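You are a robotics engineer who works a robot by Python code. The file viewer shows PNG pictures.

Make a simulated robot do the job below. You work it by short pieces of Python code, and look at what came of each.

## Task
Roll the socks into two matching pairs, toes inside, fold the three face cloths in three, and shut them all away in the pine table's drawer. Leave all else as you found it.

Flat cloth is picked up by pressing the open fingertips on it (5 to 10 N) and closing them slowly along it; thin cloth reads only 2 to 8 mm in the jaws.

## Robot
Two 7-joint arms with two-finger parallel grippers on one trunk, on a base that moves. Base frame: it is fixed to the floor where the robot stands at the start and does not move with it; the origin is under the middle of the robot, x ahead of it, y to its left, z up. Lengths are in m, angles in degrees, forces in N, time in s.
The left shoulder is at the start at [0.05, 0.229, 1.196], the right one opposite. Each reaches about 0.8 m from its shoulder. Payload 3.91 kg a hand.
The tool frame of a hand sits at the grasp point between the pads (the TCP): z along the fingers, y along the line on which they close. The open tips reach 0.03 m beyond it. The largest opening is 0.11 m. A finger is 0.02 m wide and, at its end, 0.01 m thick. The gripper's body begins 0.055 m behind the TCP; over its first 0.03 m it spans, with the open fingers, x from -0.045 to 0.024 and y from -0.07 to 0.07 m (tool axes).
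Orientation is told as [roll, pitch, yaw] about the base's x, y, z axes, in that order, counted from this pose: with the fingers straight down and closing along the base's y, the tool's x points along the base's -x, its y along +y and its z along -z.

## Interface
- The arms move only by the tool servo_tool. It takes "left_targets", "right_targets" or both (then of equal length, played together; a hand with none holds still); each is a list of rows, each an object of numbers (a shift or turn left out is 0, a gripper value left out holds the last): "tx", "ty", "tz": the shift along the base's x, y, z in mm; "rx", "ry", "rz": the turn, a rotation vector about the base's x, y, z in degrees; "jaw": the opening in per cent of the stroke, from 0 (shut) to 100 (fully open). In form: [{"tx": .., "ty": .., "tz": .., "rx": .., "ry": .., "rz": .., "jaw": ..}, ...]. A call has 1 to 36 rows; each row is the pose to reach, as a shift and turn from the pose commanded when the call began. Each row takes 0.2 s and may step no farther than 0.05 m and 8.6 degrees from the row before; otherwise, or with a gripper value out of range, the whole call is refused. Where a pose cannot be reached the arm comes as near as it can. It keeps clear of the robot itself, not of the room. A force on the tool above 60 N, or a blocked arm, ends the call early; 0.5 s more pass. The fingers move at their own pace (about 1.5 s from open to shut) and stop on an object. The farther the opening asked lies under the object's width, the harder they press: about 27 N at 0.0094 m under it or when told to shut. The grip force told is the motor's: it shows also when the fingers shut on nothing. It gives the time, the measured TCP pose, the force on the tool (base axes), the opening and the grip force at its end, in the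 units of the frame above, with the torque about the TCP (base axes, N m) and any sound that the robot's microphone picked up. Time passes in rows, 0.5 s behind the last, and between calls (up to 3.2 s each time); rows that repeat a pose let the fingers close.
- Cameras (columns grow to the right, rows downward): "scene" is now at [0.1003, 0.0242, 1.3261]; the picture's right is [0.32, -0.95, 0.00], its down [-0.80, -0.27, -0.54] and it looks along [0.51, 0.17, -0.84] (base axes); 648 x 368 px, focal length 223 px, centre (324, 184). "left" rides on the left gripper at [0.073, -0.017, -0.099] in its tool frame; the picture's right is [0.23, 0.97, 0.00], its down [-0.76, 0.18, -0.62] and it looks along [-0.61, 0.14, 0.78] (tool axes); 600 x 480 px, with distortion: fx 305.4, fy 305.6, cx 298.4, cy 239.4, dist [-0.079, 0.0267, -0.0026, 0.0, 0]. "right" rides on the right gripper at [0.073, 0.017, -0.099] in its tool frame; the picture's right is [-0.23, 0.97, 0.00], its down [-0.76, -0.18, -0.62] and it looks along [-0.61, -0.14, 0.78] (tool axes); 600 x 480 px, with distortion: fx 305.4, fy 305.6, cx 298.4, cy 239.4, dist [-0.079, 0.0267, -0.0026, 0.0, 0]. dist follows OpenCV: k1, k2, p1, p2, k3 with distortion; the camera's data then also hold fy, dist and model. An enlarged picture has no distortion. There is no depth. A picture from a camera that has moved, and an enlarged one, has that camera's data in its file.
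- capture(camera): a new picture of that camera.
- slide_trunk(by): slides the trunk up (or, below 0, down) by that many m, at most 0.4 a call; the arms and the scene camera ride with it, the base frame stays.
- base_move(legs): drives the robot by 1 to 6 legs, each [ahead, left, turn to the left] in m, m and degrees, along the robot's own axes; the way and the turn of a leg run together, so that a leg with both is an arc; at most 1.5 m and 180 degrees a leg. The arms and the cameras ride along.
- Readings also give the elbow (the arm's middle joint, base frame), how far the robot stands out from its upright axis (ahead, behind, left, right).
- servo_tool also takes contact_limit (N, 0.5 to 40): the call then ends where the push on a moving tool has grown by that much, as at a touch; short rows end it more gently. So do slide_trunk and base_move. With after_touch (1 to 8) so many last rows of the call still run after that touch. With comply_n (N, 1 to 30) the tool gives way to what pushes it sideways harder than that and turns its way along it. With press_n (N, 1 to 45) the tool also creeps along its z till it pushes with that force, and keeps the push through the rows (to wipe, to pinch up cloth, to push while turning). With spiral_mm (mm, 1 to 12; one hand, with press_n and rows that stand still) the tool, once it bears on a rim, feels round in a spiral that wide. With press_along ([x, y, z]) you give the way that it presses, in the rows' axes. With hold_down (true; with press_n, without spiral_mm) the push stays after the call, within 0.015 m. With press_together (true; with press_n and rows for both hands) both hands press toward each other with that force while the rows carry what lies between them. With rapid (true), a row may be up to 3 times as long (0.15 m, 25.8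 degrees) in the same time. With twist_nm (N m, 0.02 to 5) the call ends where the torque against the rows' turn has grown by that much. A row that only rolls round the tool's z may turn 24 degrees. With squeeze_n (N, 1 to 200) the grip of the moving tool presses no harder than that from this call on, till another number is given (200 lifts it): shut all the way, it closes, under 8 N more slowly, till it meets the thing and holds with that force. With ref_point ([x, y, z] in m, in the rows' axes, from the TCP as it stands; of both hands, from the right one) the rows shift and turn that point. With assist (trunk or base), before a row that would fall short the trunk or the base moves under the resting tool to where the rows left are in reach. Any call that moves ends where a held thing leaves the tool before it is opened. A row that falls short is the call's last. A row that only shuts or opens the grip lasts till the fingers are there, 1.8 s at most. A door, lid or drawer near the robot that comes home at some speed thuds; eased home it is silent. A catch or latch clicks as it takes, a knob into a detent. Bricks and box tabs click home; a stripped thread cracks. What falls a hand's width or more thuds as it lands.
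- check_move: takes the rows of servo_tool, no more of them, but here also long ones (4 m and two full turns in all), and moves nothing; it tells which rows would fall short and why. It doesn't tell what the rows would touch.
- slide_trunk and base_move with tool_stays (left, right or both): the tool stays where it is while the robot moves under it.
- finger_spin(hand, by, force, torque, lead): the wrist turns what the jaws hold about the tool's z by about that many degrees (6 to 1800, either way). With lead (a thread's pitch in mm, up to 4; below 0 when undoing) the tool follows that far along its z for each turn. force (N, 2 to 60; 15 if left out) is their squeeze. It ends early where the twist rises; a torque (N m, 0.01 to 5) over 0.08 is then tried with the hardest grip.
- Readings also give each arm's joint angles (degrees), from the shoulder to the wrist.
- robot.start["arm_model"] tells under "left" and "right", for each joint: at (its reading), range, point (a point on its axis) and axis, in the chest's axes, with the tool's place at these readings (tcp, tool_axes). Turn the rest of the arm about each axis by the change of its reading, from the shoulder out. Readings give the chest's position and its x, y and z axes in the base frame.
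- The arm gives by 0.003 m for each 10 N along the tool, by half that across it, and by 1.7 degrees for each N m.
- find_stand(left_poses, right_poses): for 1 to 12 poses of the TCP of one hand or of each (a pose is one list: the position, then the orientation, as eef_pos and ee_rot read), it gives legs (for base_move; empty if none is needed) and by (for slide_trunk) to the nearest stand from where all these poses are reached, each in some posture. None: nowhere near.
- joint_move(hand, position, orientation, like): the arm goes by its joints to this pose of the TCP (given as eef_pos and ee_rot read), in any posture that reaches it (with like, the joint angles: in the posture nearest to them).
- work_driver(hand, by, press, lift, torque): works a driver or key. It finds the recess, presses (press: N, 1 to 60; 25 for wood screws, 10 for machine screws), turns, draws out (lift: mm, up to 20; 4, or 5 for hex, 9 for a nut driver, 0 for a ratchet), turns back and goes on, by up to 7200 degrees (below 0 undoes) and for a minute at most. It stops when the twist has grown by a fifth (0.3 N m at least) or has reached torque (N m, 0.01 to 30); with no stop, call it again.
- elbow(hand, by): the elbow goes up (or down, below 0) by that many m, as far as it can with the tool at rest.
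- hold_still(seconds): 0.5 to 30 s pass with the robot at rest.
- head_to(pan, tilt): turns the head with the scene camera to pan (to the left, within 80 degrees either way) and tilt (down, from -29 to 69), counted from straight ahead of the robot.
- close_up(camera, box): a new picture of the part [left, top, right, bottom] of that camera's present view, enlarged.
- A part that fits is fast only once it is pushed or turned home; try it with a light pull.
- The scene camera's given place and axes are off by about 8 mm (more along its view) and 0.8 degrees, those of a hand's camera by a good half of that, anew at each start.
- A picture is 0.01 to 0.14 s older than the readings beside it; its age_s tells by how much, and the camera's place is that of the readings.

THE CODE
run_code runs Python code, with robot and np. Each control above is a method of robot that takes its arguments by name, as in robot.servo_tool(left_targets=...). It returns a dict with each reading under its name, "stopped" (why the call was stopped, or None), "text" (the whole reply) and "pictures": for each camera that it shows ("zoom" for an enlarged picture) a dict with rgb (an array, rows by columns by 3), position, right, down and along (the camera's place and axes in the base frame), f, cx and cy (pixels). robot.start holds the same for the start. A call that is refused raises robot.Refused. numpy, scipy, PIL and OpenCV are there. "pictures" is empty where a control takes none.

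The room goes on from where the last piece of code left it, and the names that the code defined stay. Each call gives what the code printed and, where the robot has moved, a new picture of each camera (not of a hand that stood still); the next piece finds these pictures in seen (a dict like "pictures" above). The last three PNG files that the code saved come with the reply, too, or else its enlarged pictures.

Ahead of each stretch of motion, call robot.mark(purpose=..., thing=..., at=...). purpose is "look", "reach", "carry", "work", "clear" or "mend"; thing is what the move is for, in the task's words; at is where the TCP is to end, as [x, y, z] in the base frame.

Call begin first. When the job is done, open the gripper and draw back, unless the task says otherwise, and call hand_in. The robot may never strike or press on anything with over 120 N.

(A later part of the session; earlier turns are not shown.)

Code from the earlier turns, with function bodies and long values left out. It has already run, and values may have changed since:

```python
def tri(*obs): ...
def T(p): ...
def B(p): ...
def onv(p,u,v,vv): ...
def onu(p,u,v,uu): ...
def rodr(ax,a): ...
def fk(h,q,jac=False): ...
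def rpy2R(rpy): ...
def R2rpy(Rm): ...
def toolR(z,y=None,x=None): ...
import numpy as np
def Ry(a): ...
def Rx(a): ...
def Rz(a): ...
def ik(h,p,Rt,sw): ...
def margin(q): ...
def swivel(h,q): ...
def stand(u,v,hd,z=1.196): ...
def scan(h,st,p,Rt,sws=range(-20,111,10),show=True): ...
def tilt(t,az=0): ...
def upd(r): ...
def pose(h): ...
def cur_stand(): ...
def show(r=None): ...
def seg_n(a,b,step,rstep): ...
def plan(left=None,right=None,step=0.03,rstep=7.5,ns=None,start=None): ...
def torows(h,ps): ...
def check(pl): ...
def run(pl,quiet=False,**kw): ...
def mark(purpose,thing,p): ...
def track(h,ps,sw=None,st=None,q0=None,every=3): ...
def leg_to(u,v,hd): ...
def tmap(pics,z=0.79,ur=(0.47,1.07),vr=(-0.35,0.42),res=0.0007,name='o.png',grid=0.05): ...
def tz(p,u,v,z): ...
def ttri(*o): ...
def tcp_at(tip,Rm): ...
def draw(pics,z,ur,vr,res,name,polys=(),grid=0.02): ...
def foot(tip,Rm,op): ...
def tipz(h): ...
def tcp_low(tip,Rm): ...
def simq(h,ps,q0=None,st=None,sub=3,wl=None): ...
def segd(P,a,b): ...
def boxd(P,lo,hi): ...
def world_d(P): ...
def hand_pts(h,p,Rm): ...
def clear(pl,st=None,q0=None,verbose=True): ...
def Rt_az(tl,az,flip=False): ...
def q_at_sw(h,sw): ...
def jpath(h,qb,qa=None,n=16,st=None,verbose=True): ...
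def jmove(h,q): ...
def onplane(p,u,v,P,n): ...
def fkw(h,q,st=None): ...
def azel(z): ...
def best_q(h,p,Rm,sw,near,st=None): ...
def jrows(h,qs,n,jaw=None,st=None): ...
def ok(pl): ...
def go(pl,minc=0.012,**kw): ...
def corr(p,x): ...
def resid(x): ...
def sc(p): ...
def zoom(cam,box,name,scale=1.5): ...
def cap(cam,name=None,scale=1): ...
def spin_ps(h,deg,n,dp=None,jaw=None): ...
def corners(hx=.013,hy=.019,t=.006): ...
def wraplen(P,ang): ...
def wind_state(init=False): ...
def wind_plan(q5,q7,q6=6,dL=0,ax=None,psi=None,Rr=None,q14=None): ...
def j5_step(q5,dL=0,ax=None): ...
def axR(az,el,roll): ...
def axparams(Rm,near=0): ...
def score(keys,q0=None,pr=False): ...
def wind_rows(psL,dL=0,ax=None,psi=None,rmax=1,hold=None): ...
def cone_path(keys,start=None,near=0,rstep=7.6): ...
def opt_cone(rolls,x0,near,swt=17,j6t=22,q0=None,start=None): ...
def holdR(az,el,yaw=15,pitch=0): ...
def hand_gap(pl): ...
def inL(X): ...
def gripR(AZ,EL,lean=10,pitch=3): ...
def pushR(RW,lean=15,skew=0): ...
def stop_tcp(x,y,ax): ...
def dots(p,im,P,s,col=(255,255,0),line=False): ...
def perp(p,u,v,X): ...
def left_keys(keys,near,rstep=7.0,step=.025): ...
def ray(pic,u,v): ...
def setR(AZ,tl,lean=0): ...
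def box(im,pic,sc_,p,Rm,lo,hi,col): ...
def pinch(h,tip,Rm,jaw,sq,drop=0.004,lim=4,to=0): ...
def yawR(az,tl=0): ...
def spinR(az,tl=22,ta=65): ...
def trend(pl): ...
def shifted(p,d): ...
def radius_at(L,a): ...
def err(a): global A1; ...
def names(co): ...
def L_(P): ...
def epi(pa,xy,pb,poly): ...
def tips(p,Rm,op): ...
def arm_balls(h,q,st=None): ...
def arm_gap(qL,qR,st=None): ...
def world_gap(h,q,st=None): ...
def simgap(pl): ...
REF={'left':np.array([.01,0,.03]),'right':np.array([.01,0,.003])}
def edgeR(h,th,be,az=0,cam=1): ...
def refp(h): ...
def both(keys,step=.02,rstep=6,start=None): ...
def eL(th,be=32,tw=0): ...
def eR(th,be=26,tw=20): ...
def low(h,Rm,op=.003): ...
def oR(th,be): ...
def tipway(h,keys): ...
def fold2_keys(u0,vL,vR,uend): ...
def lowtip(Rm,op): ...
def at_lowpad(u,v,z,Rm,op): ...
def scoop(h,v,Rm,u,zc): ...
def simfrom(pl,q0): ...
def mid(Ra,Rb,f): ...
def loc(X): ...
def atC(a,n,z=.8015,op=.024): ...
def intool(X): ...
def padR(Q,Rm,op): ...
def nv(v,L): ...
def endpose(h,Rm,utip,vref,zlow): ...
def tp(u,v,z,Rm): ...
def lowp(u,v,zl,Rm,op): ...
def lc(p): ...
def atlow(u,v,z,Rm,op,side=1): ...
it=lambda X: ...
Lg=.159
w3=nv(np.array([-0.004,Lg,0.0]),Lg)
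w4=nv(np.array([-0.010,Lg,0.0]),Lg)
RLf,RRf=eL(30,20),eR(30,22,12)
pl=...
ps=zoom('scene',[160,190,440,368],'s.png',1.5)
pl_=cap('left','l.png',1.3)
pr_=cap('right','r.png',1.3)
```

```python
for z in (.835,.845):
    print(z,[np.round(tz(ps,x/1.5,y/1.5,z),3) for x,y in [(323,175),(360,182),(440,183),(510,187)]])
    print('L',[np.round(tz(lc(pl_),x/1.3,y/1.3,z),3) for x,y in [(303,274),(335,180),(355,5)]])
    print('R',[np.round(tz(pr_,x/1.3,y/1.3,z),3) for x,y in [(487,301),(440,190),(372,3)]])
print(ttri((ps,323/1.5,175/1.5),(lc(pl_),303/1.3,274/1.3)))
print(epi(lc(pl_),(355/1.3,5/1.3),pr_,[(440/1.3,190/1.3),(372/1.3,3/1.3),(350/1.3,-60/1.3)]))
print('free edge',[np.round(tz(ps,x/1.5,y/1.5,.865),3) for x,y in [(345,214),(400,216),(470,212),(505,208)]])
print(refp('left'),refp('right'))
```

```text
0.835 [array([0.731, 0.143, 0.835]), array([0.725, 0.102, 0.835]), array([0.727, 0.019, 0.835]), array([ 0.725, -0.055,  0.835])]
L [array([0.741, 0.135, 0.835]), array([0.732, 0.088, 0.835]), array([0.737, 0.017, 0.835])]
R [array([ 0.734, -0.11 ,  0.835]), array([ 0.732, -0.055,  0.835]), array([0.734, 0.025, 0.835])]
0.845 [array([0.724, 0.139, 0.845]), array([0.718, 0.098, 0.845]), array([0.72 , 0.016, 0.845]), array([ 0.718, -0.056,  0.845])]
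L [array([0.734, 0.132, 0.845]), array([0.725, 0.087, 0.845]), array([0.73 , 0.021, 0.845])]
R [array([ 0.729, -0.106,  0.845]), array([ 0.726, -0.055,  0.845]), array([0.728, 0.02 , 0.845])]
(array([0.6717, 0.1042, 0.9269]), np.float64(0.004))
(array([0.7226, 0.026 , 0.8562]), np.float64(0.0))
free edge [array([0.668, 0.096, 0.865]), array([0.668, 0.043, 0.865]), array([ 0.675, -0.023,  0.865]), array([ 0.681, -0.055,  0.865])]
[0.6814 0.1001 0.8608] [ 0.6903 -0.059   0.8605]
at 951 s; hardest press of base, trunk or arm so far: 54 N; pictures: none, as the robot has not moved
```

```python
pL,RL=pose('left'); pR,RR=pose('right')
mark('clear','grey face cloth',pL+np.array([-.03,0,.07]))
up=lambda p,du,dz:p+np.array([du,0,dz])
pl=plan(left=[(up(pL,0,.005),RL,18),(up(pL,-.003,.012),RL,32),(up(pL,-.006,.022),RL,42),(up(pL,-.03,.065),eL(22,16),42)],
        right=[(up(pR,0,.005),RR,18),(up(pR,-.003,.012),RR,32),(up(pR,-.006,.022),RR,42),(up(pR,-.03,.065),eR(26,21,22),42)],ns=[2,2,2,3])
hand_gap(pl); simgap(pl)
r=go(pl)
ps=zoom('scene',[160,190,440,368],'s.png',1.5)
pl_=cap('left','l.png',1.3); pr_=cap('right','r.png',1.3)
```

```text
hand gap 0.068 8
  left clear (0.067, 'upper', 'lever', 8) margin 22 err 0.000 end q [ 18  14 -12 103  33 -93  96] E [0.3  0.19 1.  ]
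  right clear (0.076, 'body', 'table', 0) margin 26 err 0.001 end q [  84   26 -117  107   39  -50 -136] E [ 0.58 -0.41  1.24]
  arm gap 0.062 at 8
  left clear (0.067, 'upper', 'lever', 8) margin 22 err 0.000 end q [ 18  14 -12 103  33 -93  96] E [0.3  0.19 1.  ]
  right clear (0.076, 'body', 'table', 0) margin 26 err 0.001 end q [  84   26 -117  107   39  -50 -136] E [ 0.58 -0.41  1.24]
9 rows; every row is in reach
left p [0.6396 0.1192 0.9465] z [ 0.36 -0.27 -0.89] x [-0.1  -0.96  0.26] open 0.0464 grip 0.0 F [-0.2 -0.9 -0.5] q [ 18  14 -11 103  32 -94  97] E [0.296 0.192 0.996] sw 18
right p [ 0.6479 -0.0787  0.9442] z [ 0.41  0.35 -0.84] x [0.2  0.87 0.46] open 0.0464 grip 0.2 F [-1.3  1.5 -1.2] q [  84   26 -117  107   39  -50 -136] E [ 0.581 -0.414  1.24 ] sw 104
t 953.9 chest [ 0.1909 -0.1304  1.2779] hd [0.2177, -0.0772, 25.6] out [0.53, 0.3, 0.36, 0.41]
  > left joints allow a turn about the tool's z of: [300.0, -80.0]
  > right joints allow a turn about the tool's z of: [320.0, -70.0]
  > hardest press of base, trunk or arm so far: 54 N
  > stops so far: 1
at 954 s; hardest press of base, trunk or arm so far: 54 N; pictures: scene, right, left, s.png, l.png, r.png
```

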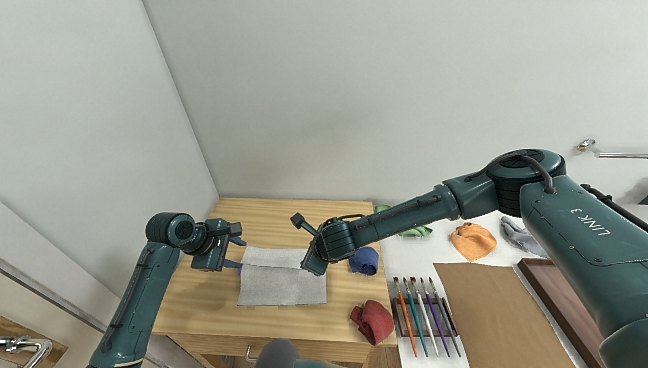

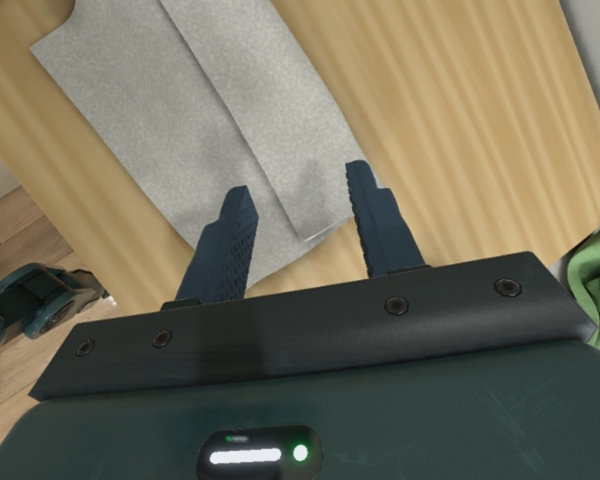

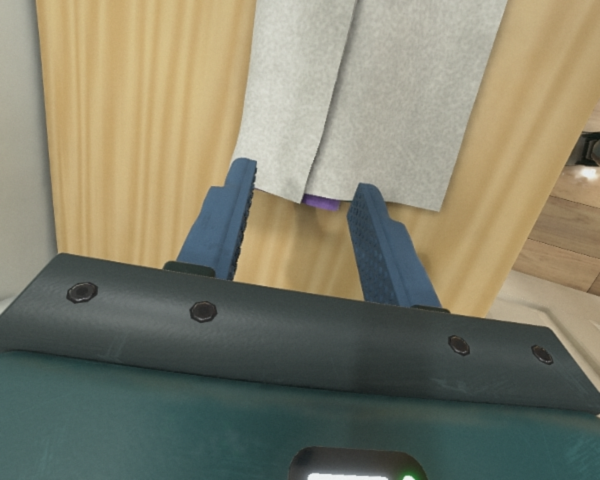

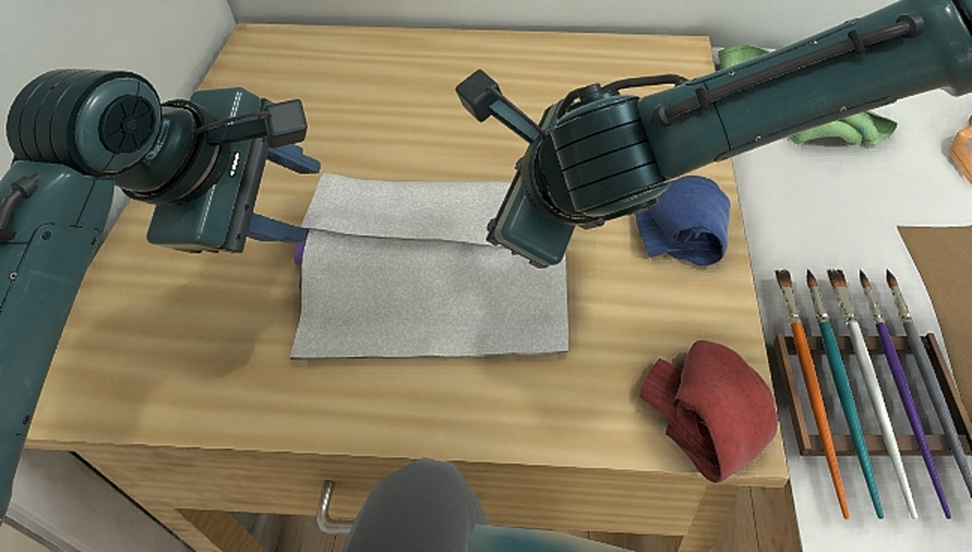

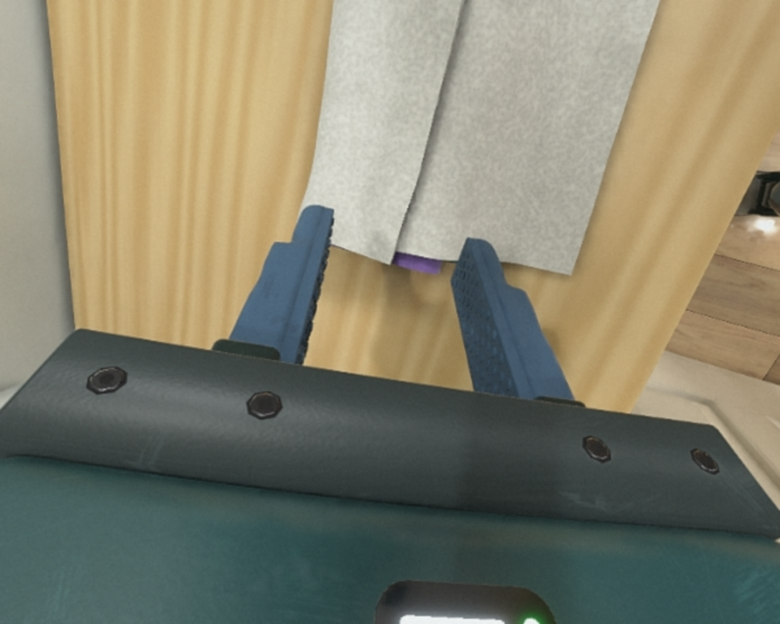

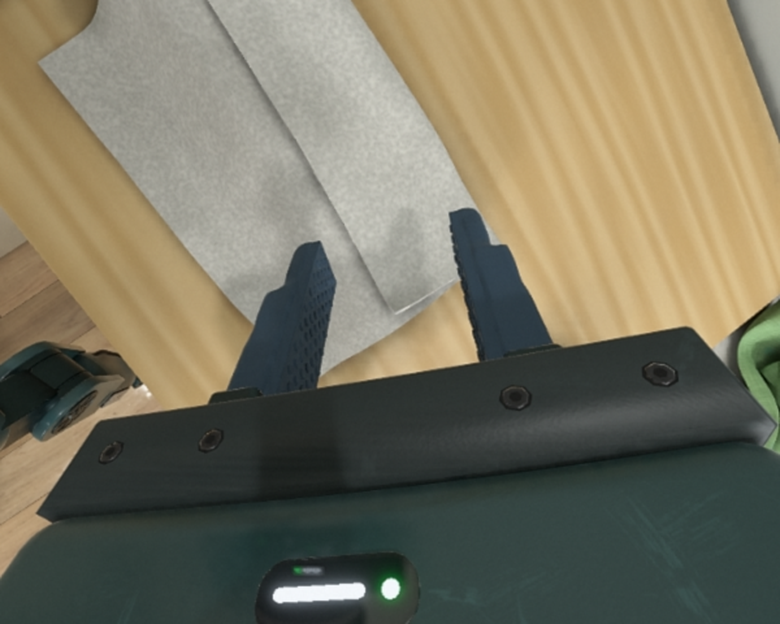

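```python
print('flap',[np.round(tz(ps,x/1.5,y/1.5,.845),3) for x,y in [(302,227),(400,239),(490,244)]])
print('fold',[np.round(tz(ps,x/1.5,y/1.5,.845),3) for x,y in [(322,173),(400,181),(500,182)]])
print('near',[np.round(tz(ps,x/1.5,y/1.5,.803),3) for x,y in [(291,358),(430,356),(568,351)]])
print('L near',[np.round(tz(lc(pl_),x/1.3,y/1.3,.802),3) for x,y in [(572,275),(610,155),(660,3)]], 'flap',[np.round(tz(lc(pl_),x/1.3,y/1.3,.845),3) for x,y in [(392,264),(465,3)]])
print('R near',[np.round(tz(pr_,x/1.3,y/1.3,.806),3) for x,y in [(39,63),(150,195),(252,323)]], 'flap',[np.round(tz(pr_,x/1.3,y/1.3,.848),3) for x,y in [(394,314),(320,182),(208,3)]])
RLp,RRp=eL(4,8),oR(4,10)
for h,Rm,u,v,zl in (('left',RLp,.5655+.0115,.092,.802),('right',RRp,.581+.0115,-.088,.805)):
    print(h,lowp(u,v,zl,Rm,.031))
pLa=lowp(.577,.092,.835,RLp,.031); pRa=lowp(.5925,-.088,.838,RRp,.031)
pL,RL=pose('left'); pR,RR=pose('right')
pl=plan(left=[((.605,.112,.935),eL(12,12),34),(pLa,RLp,28)],right=[((.615,-.088,.94),eR(16,17,95),34),(pRa,RRp,28)])
hand_gap(pl); simgap(pl)
```

```text
flap [array([0.665, 0.141, 0.845]), array([0.656, 0.043, 0.845]), array([ 0.655, -0.043,  0.845])]
fold [array([0.727, 0.141, 0.845]), array([0.721, 0.058, 0.845]), array([ 0.724, -0.045,  0.845])]
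near [array([0.562, 0.126, 0.803]), array([0.569, 0.003, 0.803]), array([ 0.579, -0.12 ,  0.803])]
L near [array([0.568, 0.119, 0.802]), array([0.573, 0.048, 0.802]), array([ 0.578, -0.025,  0.802])] flap [array([0.671, 0.135, 0.845]), array([0.666, 0.003, 0.845])]
R near [array([0.568, 0.122, 0.806]), array([0.576, 0.031, 0.806]), array([ 0.58 , -0.066,  0.806])] flap [array([ 0.656, -0.104,  0.848]), array([ 0.662, -0.023,  0.848]), array([0.663, 0.078, 0.848])]
left [0.5749 0.0962 0.8348]
right [ 0.5904 -0.0932  0.838 ]
hand gap 0.048 16
  left clear (0.068, 'upper', 'lever', 0) margin 12 err 0.000 end q [  13   13  -20   99   24 -101  104] E [0.27 0.18 0.99]
  right clear (0.115, 'body', 'table', 22) margin 32 err 0.001 end q [ 49  25 -81  98  50 -75  -8] E [ 0.52 -0.42  1.09]
  arm gap 0.035 at 22
at 954 s; hardest press of base, trunk or arm so far: 54 N; pictures: none, as the robot has not moved
```

```python
pLa=lowp(.5815,.097,.825,RLp,.031); pRa=lowp(.5935,-.090,.828,RRp,.031)
mark('reach','grey face cloth',lowp(.5815,.097,.802,RLp,.031))
pl=plan(left=[((.605,.114,.935),eL(12,12),34),(pLa,RLp,28)],right=[((.615,-.09,.94),eR(16,17,95),34),(pRa,RRp,28)])
hand_gap(pl); simgap(pl)
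r=go(pl)
ps=zoom('scene',[160,190,440,368],'s.png',1.5)
pl_=cap('left','l.png',1.3); pr_=cap('right','r.png',1.3)
```

```text
hand gap 0.054 16
  left clear (0.068, 'upper', 'lever', 8) margin 12 err 0.000 end q [ 13  13 -20  97  24 -99 103] E [0.28 0.18 0.99]
  right clear (0.105, 'body', 'table', 22) margin 32 err 0.001 end q [ 49  25 -82  97  49 -74  -9] E [ 0.52 -0.42  1.09]
  arm gap 0.042 at 22
  left clear (0.068, 'upper', 'lever', 8) margin 12 err 0.000 end q [ 13  13 -20  97  24 -99 103] E [0.28 0.18 0.99]
  right clear (0.105, 'body', 'table', 22) margin 32 err 0.001 end q [ 49  25 -82  97  49 -74  -9] E [ 0.52 -0.42  1.09]
23 rows; every row is in reach
left p [0.5789 0.1003 0.8572] z [ 0.07 -0.14 -0.99] x [-0.01 -0.99  0.14] open 0.0313 grip 0.1 F [-0.3 -0.4  0. ] q [ 13  13 -20  97  25 -99 103] E [0.276 0.183 0.987] sw 20
right p [ 0.5915 -0.0955  0.8612] z [ 0.07  0.17 -0.98] x [ 0.01 -0.99 -0.17] open 0.0313 grip 0.1 F [-0.9  0.8 -0.8] q [ 47  25 -80  97  48 -75 -10] E [ 0.512 -0.419  1.084] sw 65
t 959.1 chest [ 0.1909 -0.1305  1.2779] hd [0.2177, -0.0772, 25.6] out [0.48, 0.3, 0.36, 0.4]
  > left joints allow a turn about the tool's z of: [310.0, -70.0]
  > right joints allow a turn about the tool's z of: [220.0, -190.0]
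  > hardest press of base, trunk or arm so far: 54 N
  > stops so far: 1
at 959 s; hardest press of base, trunk or arm so far: 54 N; pictures: scene, right, left, s.png, l.png, r.png
```

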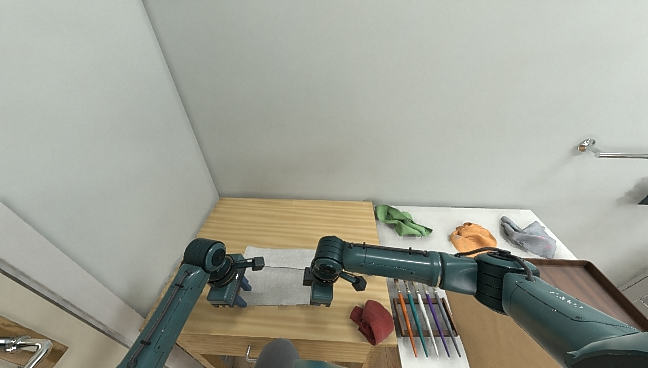

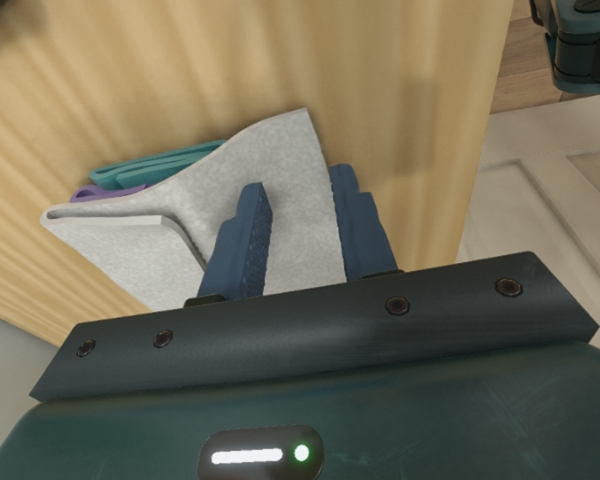

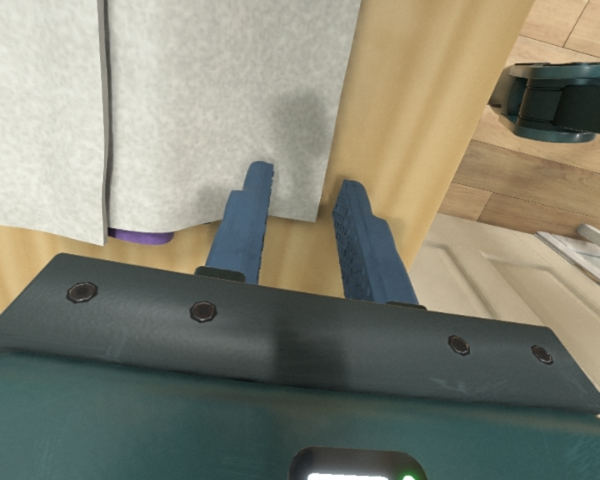

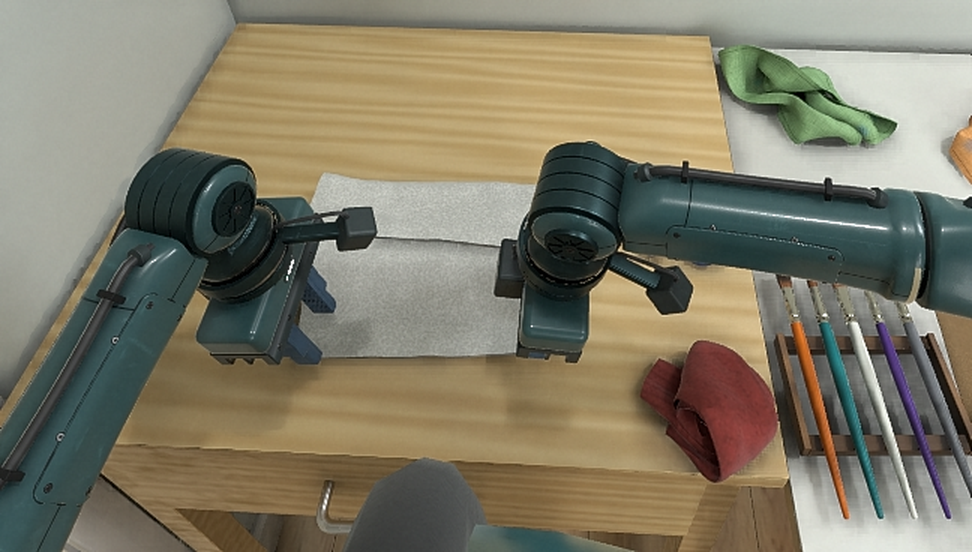

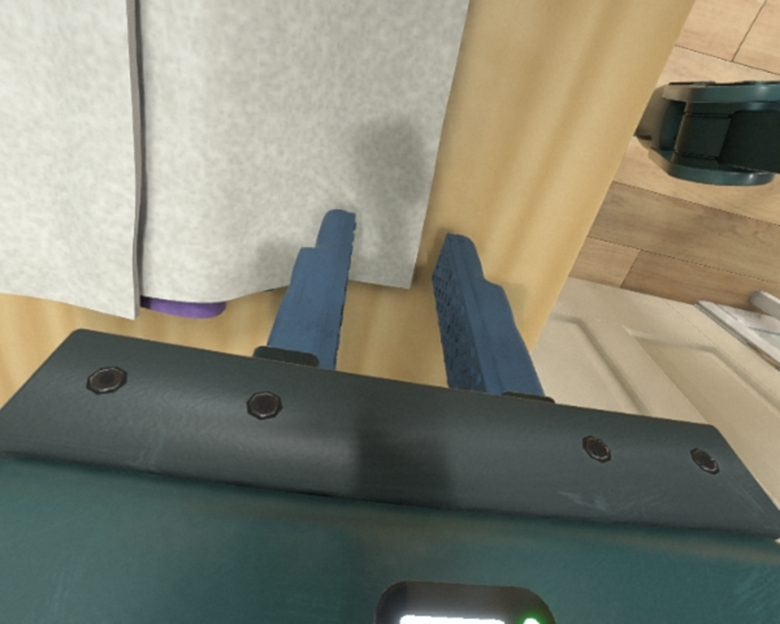

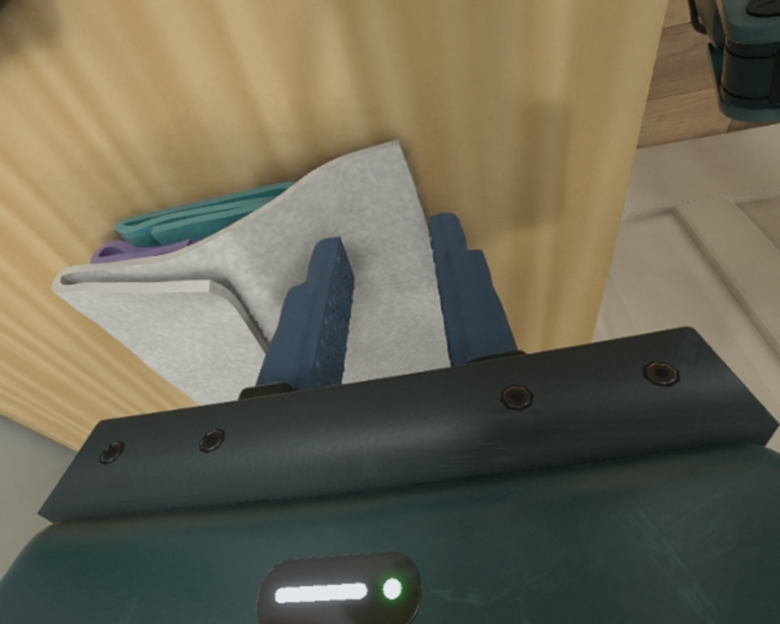

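```python
print('L near',[np.round(tz(lc(pl_),x/1.3,y/1.3,.801),4) for x,y in [(412,288),(432,190),(469,3)]])
print('R near',[np.round(tz(pr_,x/1.3,y/1.3,.807),4) for x,y in [(399,142),(420,200),(436,260),(449,360)]])
print('R side',[np.round(onplane(pr_,x/1.3,y/1.3,(0,-.116,0),(0,1,0)),4) for x,y in [(399,142),(330,162),(292,183),(240,215),(190,246),(120,264),(55,280)]])
print('teal',[np.round(onplane(pr_,x/1.3,y/1.3,(0,-.114,0),(0,1,0)),4) for x,y in [(292,183),(120,225)]])
```

```text
L near [array([0.5692, 0.1201, 0.801 ]), array([0.5724, 0.0747, 0.801 ]), array([0.5772, 0.0106, 0.801 ])]
R near [array([ 0.5837, -0.1205,  0.807 ]), array([ 0.5804, -0.0952,  0.807 ]), array([ 0.5785, -0.0622,  0.807 ]), array([0.5816, 0.0203, 0.807 ])]
R side [array([ 0.5848, -0.116 ,  0.7974]), array([ 0.612 , -0.116 ,  0.8021]), array([ 0.6257, -0.116 ,  0.8124]), array([ 0.6429, -0.116 ,  0.8276]), array([ 0.6584, -0.116 ,  0.841 ]), array([ 0.6871, -0.116 ,  0.8438]), array([ 0.7164, -0.116 ,  0.8462])]
teal [array([ 0.6274, -0.114 ,  0.8086]), array([ 0.7071, -0.114 ,  0.8126])]
at 959 s; hardest press of base, trunk or arm so far: 54 N; pictures: none, as the robot has not moved
```

```python
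pLb=lowp(.5820,.097,.802,RLp,.031); pRb=lowp(.5905,-.090,.805,RRp,.031)
r=go(plan(left=[(pLb,RLp,28)],right=[(pRb,RRp,28)],step=.01),quiet=True)
mark('work','grey face cloth',lowp(.70,.097,.86,RLp,.004))
pL,RL=pose('left'); pR,RR=pose('right')
r=run(plan(left=[(pL,RL,28)],right=[(pR,RR,28)],ns=[3]),press_n=4,press_along=[0,0,-1])
print(tipz('left'),tipz('right'))
pl_=cap('left','l.png',1.3); pr_=cap('right','r.png',1.3)
```

```text
left clear (0.077, 'body', 'table', 2) margin 17 err 0.000 end q [ 13  13 -21  93  24 -95 102] E [0.27 0.18 0.99]
  right clear (0.082, 'body', 'table', 2) margin 41 err 0.000 end q [ 45  24 -81  94  47 -72 -11] E [ 0.51 -0.42  1.08]
3 rows; every row is in reach
left p [0.5805 0.1018 0.8316] z [ 0.07 -0.14 -0.99] x [-0.01 -0.99  0.14] open 0.0313 grip 0.0 F [-0.4 -0.2  2.8] q [ 13  13 -21  93  24 -94 102] E [0.273 0.18  0.986] sw 20
right p [ 0.5886 -0.0954  0.8368] z [ 0.07  0.17 -0.98] x [ 0.01 -0.99 -0.17] open 0.0313 grip 0.0 F [-0.2 -0.2  5.7] q [ 45  24 -81  93  47 -72 -11] E [ 0.505 -0.416  1.075] sw 65
t 960.9 chest [ 0.1906 -0.1306  1.2784] hd [0.2177, -0.0772, 25.6] out [0.48, 0.3, 0.36, 0.4]
  > left_mean force: [-0.12, -0.43, 0.64]
  > right_mean force: [-0.96, 0.13, 2.4]
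  > left joints allow a turn about the tool's z of: [310.0, -70.0]
  > right joints allow a turn about the tool's z of: [220.0, -190.0]
  > hardest press of base, trunk or arm so far: 54 N
  > stops so far: 1
0.7987197308098167 0.8037964611709395
at 961 s; hardest press of base, trunk or arm so far: 54 N; pictures: scene, right, left, l.png, r.png
```

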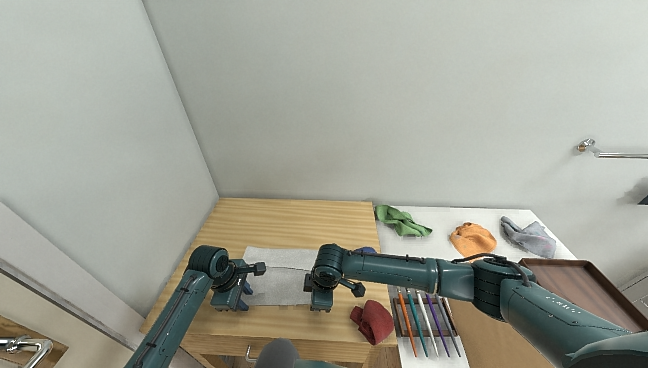

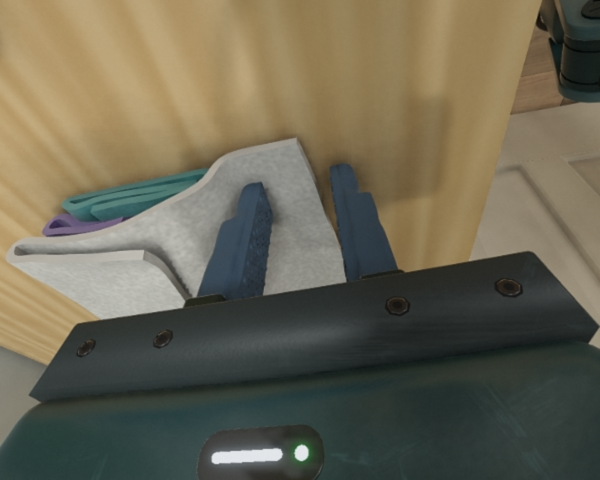

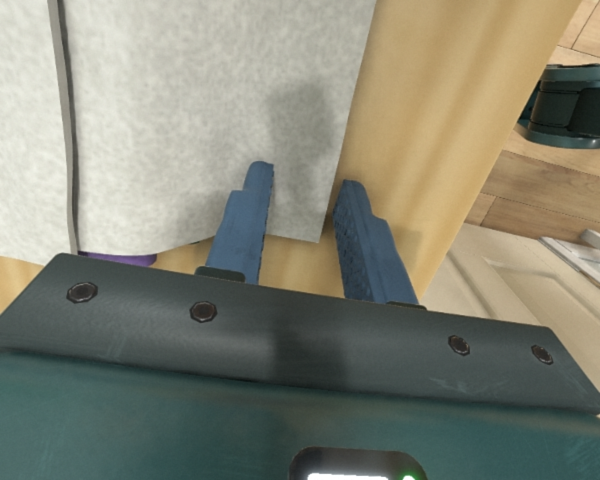

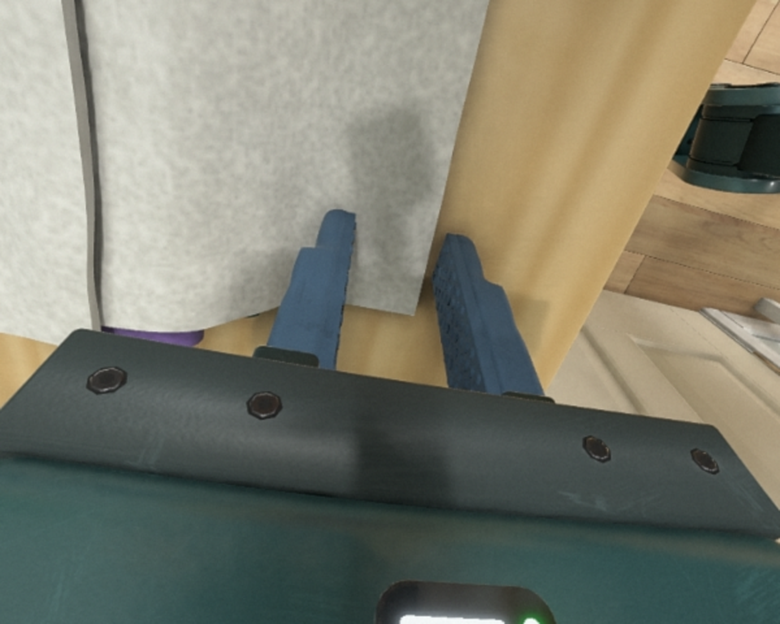

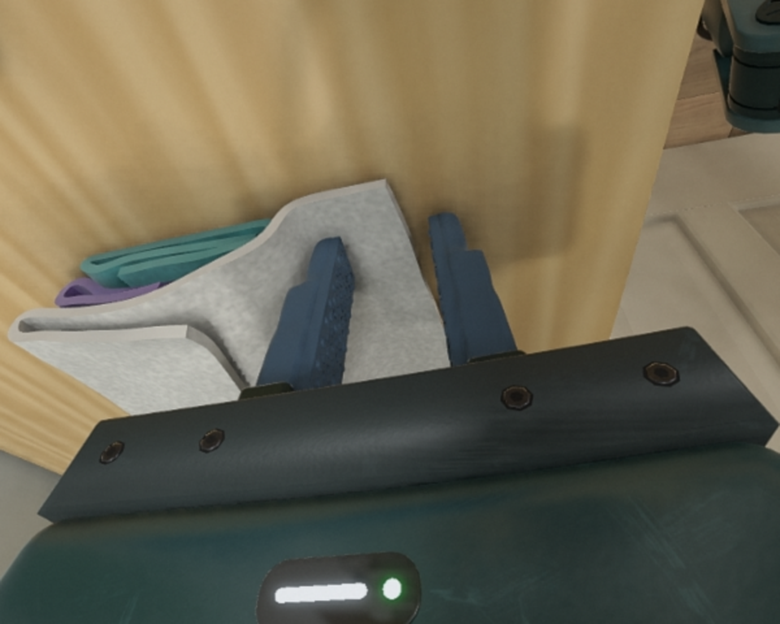

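```python
pL,RL=pose('left'); pR,RR=pose('right')
pl=plan(left=[(pL+np.array([.010,0,0]),RL,0),(None,None,0)],right=[(pR+np.array([.010,0,0]),RR,0),(None,None,0)],ns=[6,3])
r=run(pl,press_n=4,press_along=[0,0,-1],squeeze_n=14)
print(tipz('left'),tipz('right'))
pl_=cap('left','l.png',1.3); pr_=cap('right','r.png',1.3)
```

```text
left p [0.5901 0.1016 0.8319] z [ 0.07 -0.14 -0.99] x [-0.01 -0.99  0.14] open 0.0045 grip 14.6 F [-0.6 -0.2  4.3] q [ 14  12 -21  90  23 -94 102] E [0.283 0.177 0.988] sw 20
right p [ 0.5975 -0.0951  0.8377] z [ 0.06  0.18 -0.98] x [ 0.01 -0.98 -0.18] open 0.0037 grip 14.2 F [-1.6  0.9  4.3] q [ 46  24 -80  92  48 -72 -13] E [ 0.507 -0.414  1.077] sw 66
t 963.4 chest [ 0.1903 -0.1307  1.2782] hd [0.2177, -0.0772, 25.6] out [0.49, 0.3, 0.35, 0.4]
  > left_mean force: [-0.79, -0.71, 4.04]
  > right_mean force: [-1.86, 0.31, 4.32]
  > left joints allow a turn about the tool's z of: [310.0, -70.0]
  > right joints allow a turn about the tool's z of: [220.0, -190.0]
  > hardest press of base, trunk or arm so far: 54 N
  > stops so far: 1
0.8000362486003378 0.8056952641071496
at 963 s; hardest press of base, trunk or arm so far: 54 N; pictures: scene, right, left, l.png, r.png
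```

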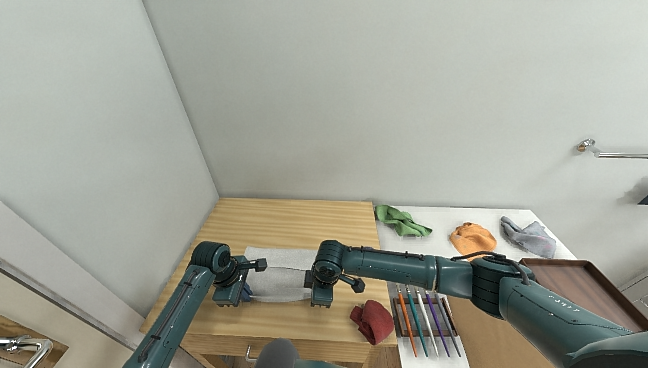

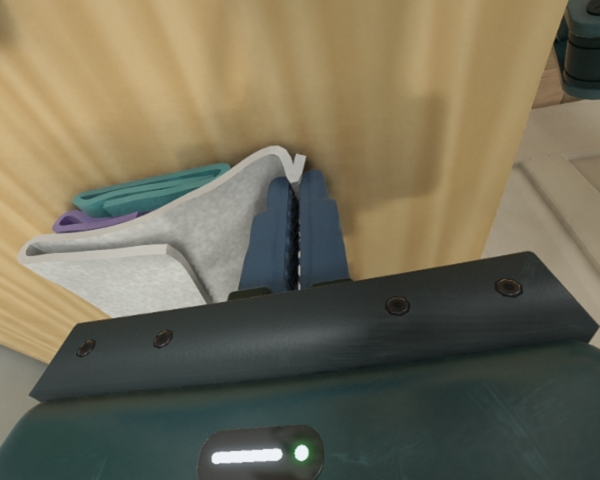

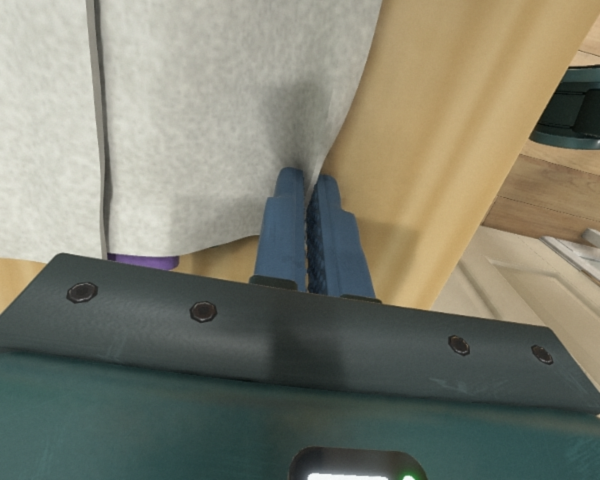

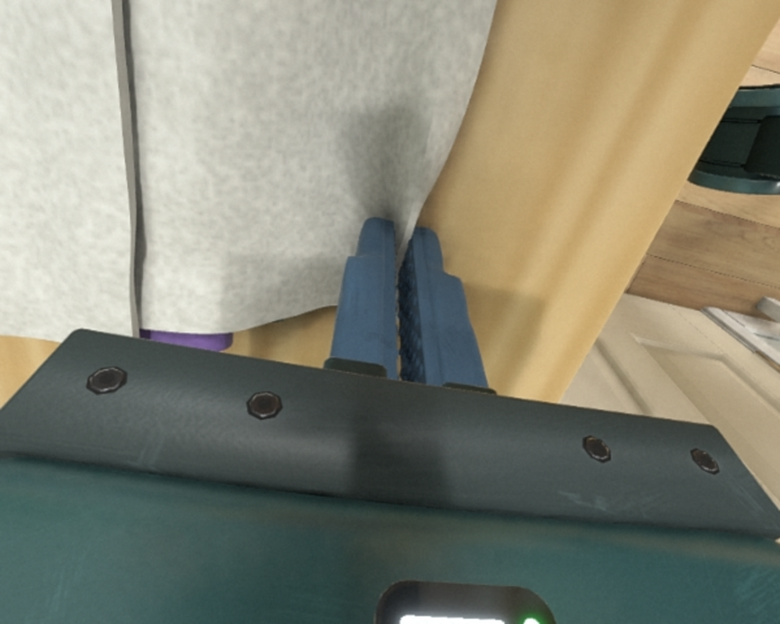

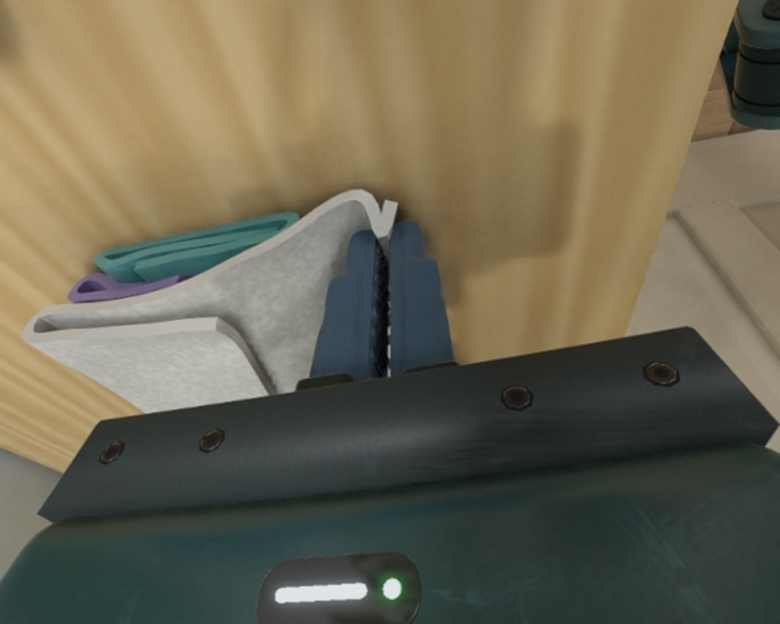

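```python
arc=[(.596,.826,4),(.600,.862,5),(.621,.888,4),(.648,.896,1),(.674,.888,-4),(.685,.873,-8)]
def kL(u,z,th,j=0): Rm=eL(th,8); return (tp(u,.097,z,Rm),Rm,j)
def kR(u,z,th,j=0): Rm=oR(th,10); return (tp(u,-.090,z+.004,Rm),Rm,j)
pl=plan(left=[kL(*a) for a in arc],right=[kR(a[0]+(.004 if i<2 else 0),a[1]-(.004 if 1<i<5 else 0),a[2]) for i,a in enumerate(arc)],step=.015)
hand_gap(pl); simgap(pl)
r=go(pl)
print(tipz('left'),tipz('right'))
ps=zoom('scene',[160,190,440,368],'s.png',1.5)
pl_=cap('left','l.png',1.3); pr_=cap('right','r.png',1.3)
```

```text
hand gap 0.061 0
  left clear (0.08, 'upper', 'lever', 4) margin 6 err 0.000 end q [  42    4  -22   59   27 -106   99] E [0.42 0.16 1.06]
  right clear (0.093, 'body', 'table', 0) margin 33 err 0.000 end q [ 57  17 -71  70  70 -82 -32] E [ 0.55 -0.38  1.12]
  arm gap 0.043 at 4
  left clear (0.08, 'upper', 'lever', 4) margin 6 err 0.000 end q [  42    4  -22   59   27 -106   99] E [0.42 0.16 1.06]
  right clear (0.093, 'body', 'table', 0) margin 33 err 0.000 end q [ 57  17 -71  70  70 -82 -32] E [ 0.55 -0.38  1.12]
14 rows; every row is in reach
left p [0.6896 0.1012 0.9004] z [-0.13 -0.14 -0.98] x [ 0.01 -0.99  0.14] open 0.0043 grip 14.3 F [-0.5 -0.2  0.3] q [  42    4  -21   60   26 -105   98] E [0.416 0.154 1.061] sw 17
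right p [ 0.6899 -0.0948  0.9041] z [-0.13  0.17 -0.98] x [-0.02 -0.99 -0.17] open 0.0037 grip 14.0 F [-1.2  0.4 -0.9] q [ 57  17 -71  70  69 -82 -32] E [ 0.545 -0.373  1.118] sw 65
t 966.7 chest [ 0.191  -0.1302  1.2782] hd [0.2177, -0.0772, 25.6] out [0.61, 0.3, 0.3, 0.37]
  > left joints allow a turn about the tool's z of: [280.0, -90.0]
  > right joints allow a turn about the tool's z of: [240.0, -140.0]
  > hardest press of base, trunk or arm so far: 54 N
  > stops so far: 1
0.86793687362334 0.871511278096378
at 968 s; hardest press of base, trunk or arm so far: 54 N; pictures: scene, right, left, s.png, l.png, r.png
```

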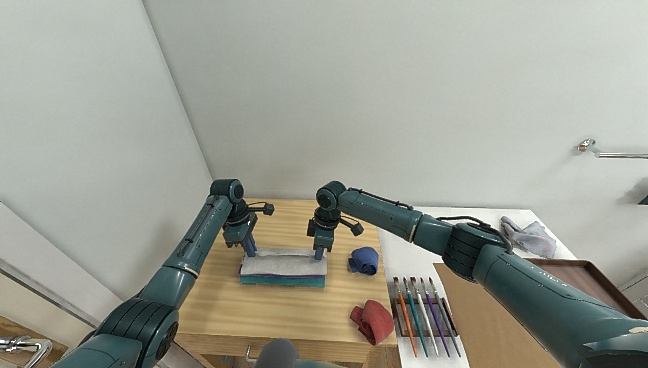

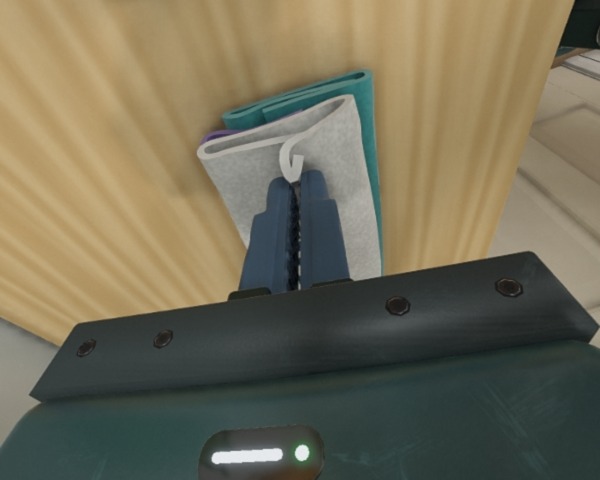

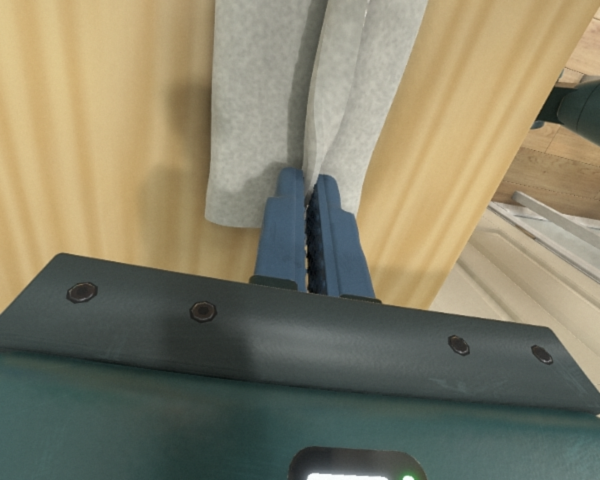

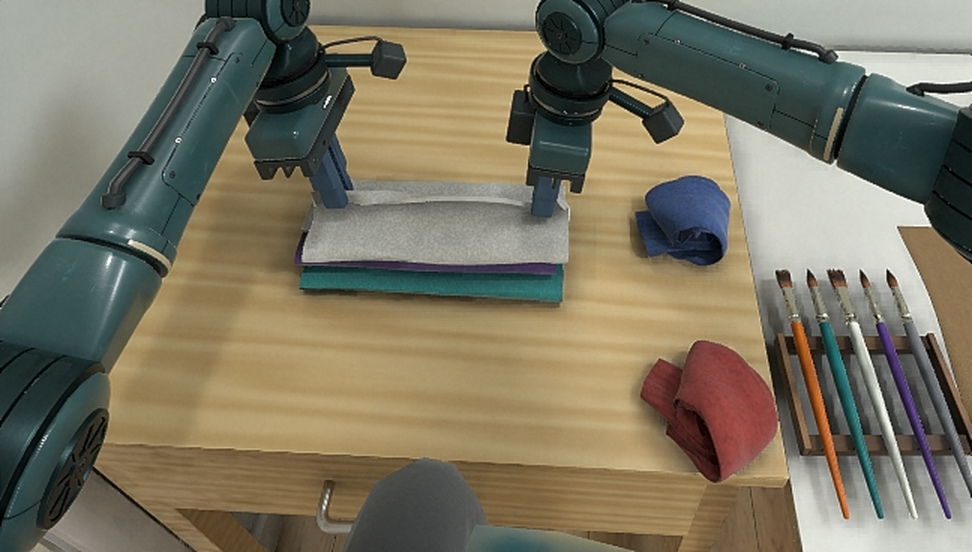

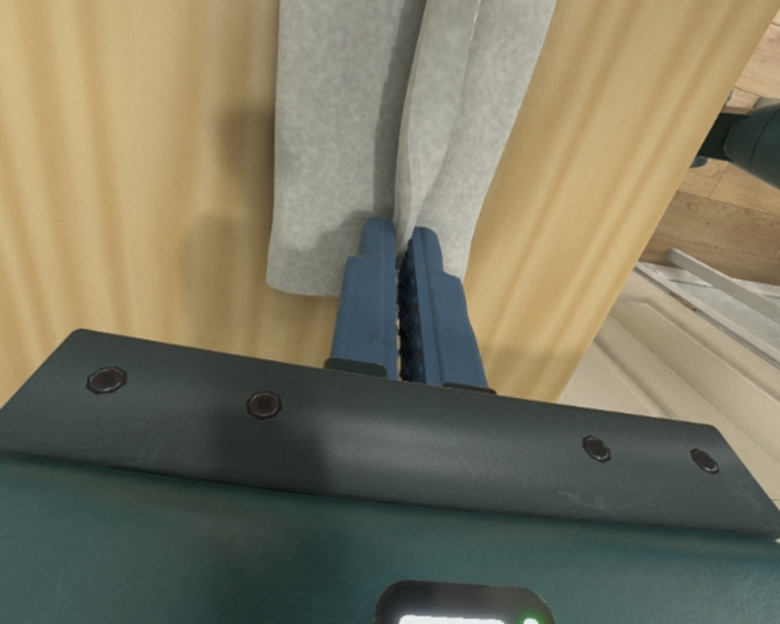

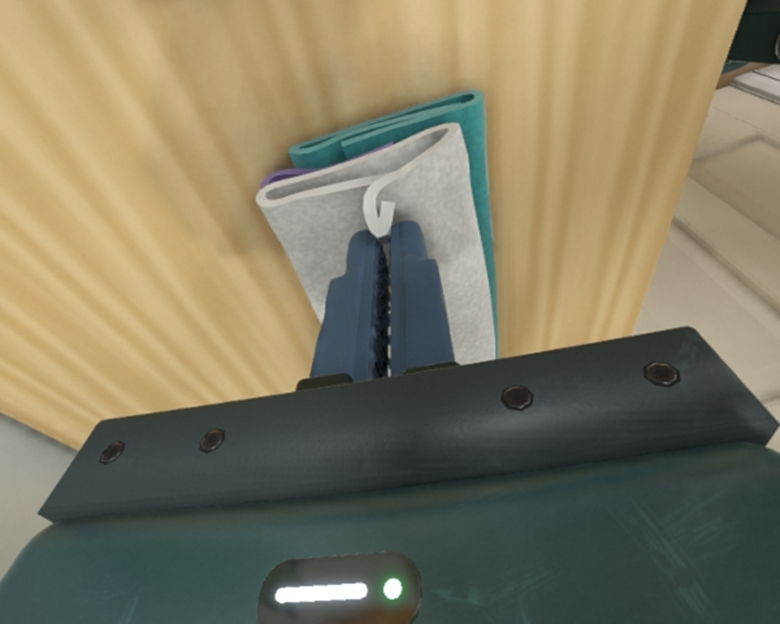

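```python
pl=plan(left=[kL(.696,.861,-8),kL(.710,.861,-6,28),kL(.732,.860,-2,28),kL(.728,.895,4,28)],
        right=[kR(.696,.860,-8),kR(.710,.860,-6,28),kR(.732,.858,-2,28),kR(.728,.893,4,28)],ns=[2,5,3,2],step=.02)
hand_gap(pl); simgap(pl)
r=go(pl)
ps=zoom('scene',[160,190,440,368],'s.png',1.5)
pl_=cap('left','l.png',1.3); pr_=cap('right','r.png',1.3)
```

```text
hand gap 0.062 0
  left clear (0.111, 'upper', 'lever', 11) margin 11 err 0.001 end q [ 43   4 -20  64  24 -98  98] E [0.42 0.16 1.06]
  right clear (0.132, 'body', 'table', 1) margin 33 err 0.001 end q [ 59  19 -72  74  62 -78 -30] E [ 0.55 -0.38  1.13]
  arm gap 0.043 at 0
  left clear (0.111, 'upper', 'lever', 11) margin 11 err 0.001 end q [ 43   4 -20  64  24 -98  98] E [0.42 0.16 1.06]
  right clear (0.132, 'body', 'table', 1) margin 33 err 0.001 end q [ 59  19 -72  74  62 -78 -30] E [ 0.55 -0.38  1.13]
12 rows; every row is in reach
left p [0.7267 0.1006 0.9252] z [ 0.06 -0.14 -0.99] x [-0.01 -0.99  0.14] open 0.0307 grip 0.1 F [-0.2 -0.6  0.3] q [ 43   4 -20  63  24 -98  98] E [0.419 0.154 1.064] sw 17
right p [ 0.7262 -0.0962  0.9263] z [ 0.06  0.17 -0.98] x [ 0.01 -0.98 -0.17] open 0.0307 grip 0.0 F [-1.3  1.1 -0.9] q [ 60  19 -73  73  63 -77 -30] E [ 0.553 -0.382  1.133] sw 68
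t 974.6 chest [ 0.191  -0.1305  1.2781] hd [0.2177, -0.0772, 25.6] out [0.63, 0.3, 0.3, 0.38]
  > left joints allow a turn about the tool's z of: [290.0, -90.0]
  > right joints allow a turn about the tool's z of: [240.0, -140.0]
  > hardest press of base, trunk or arm so far: 54 N
  > stops so far: 1
at 975 s; hardest press of base, trunk or arm so far: 54 N; pictures: scene, right, left, s.png, l.png, r.png
```

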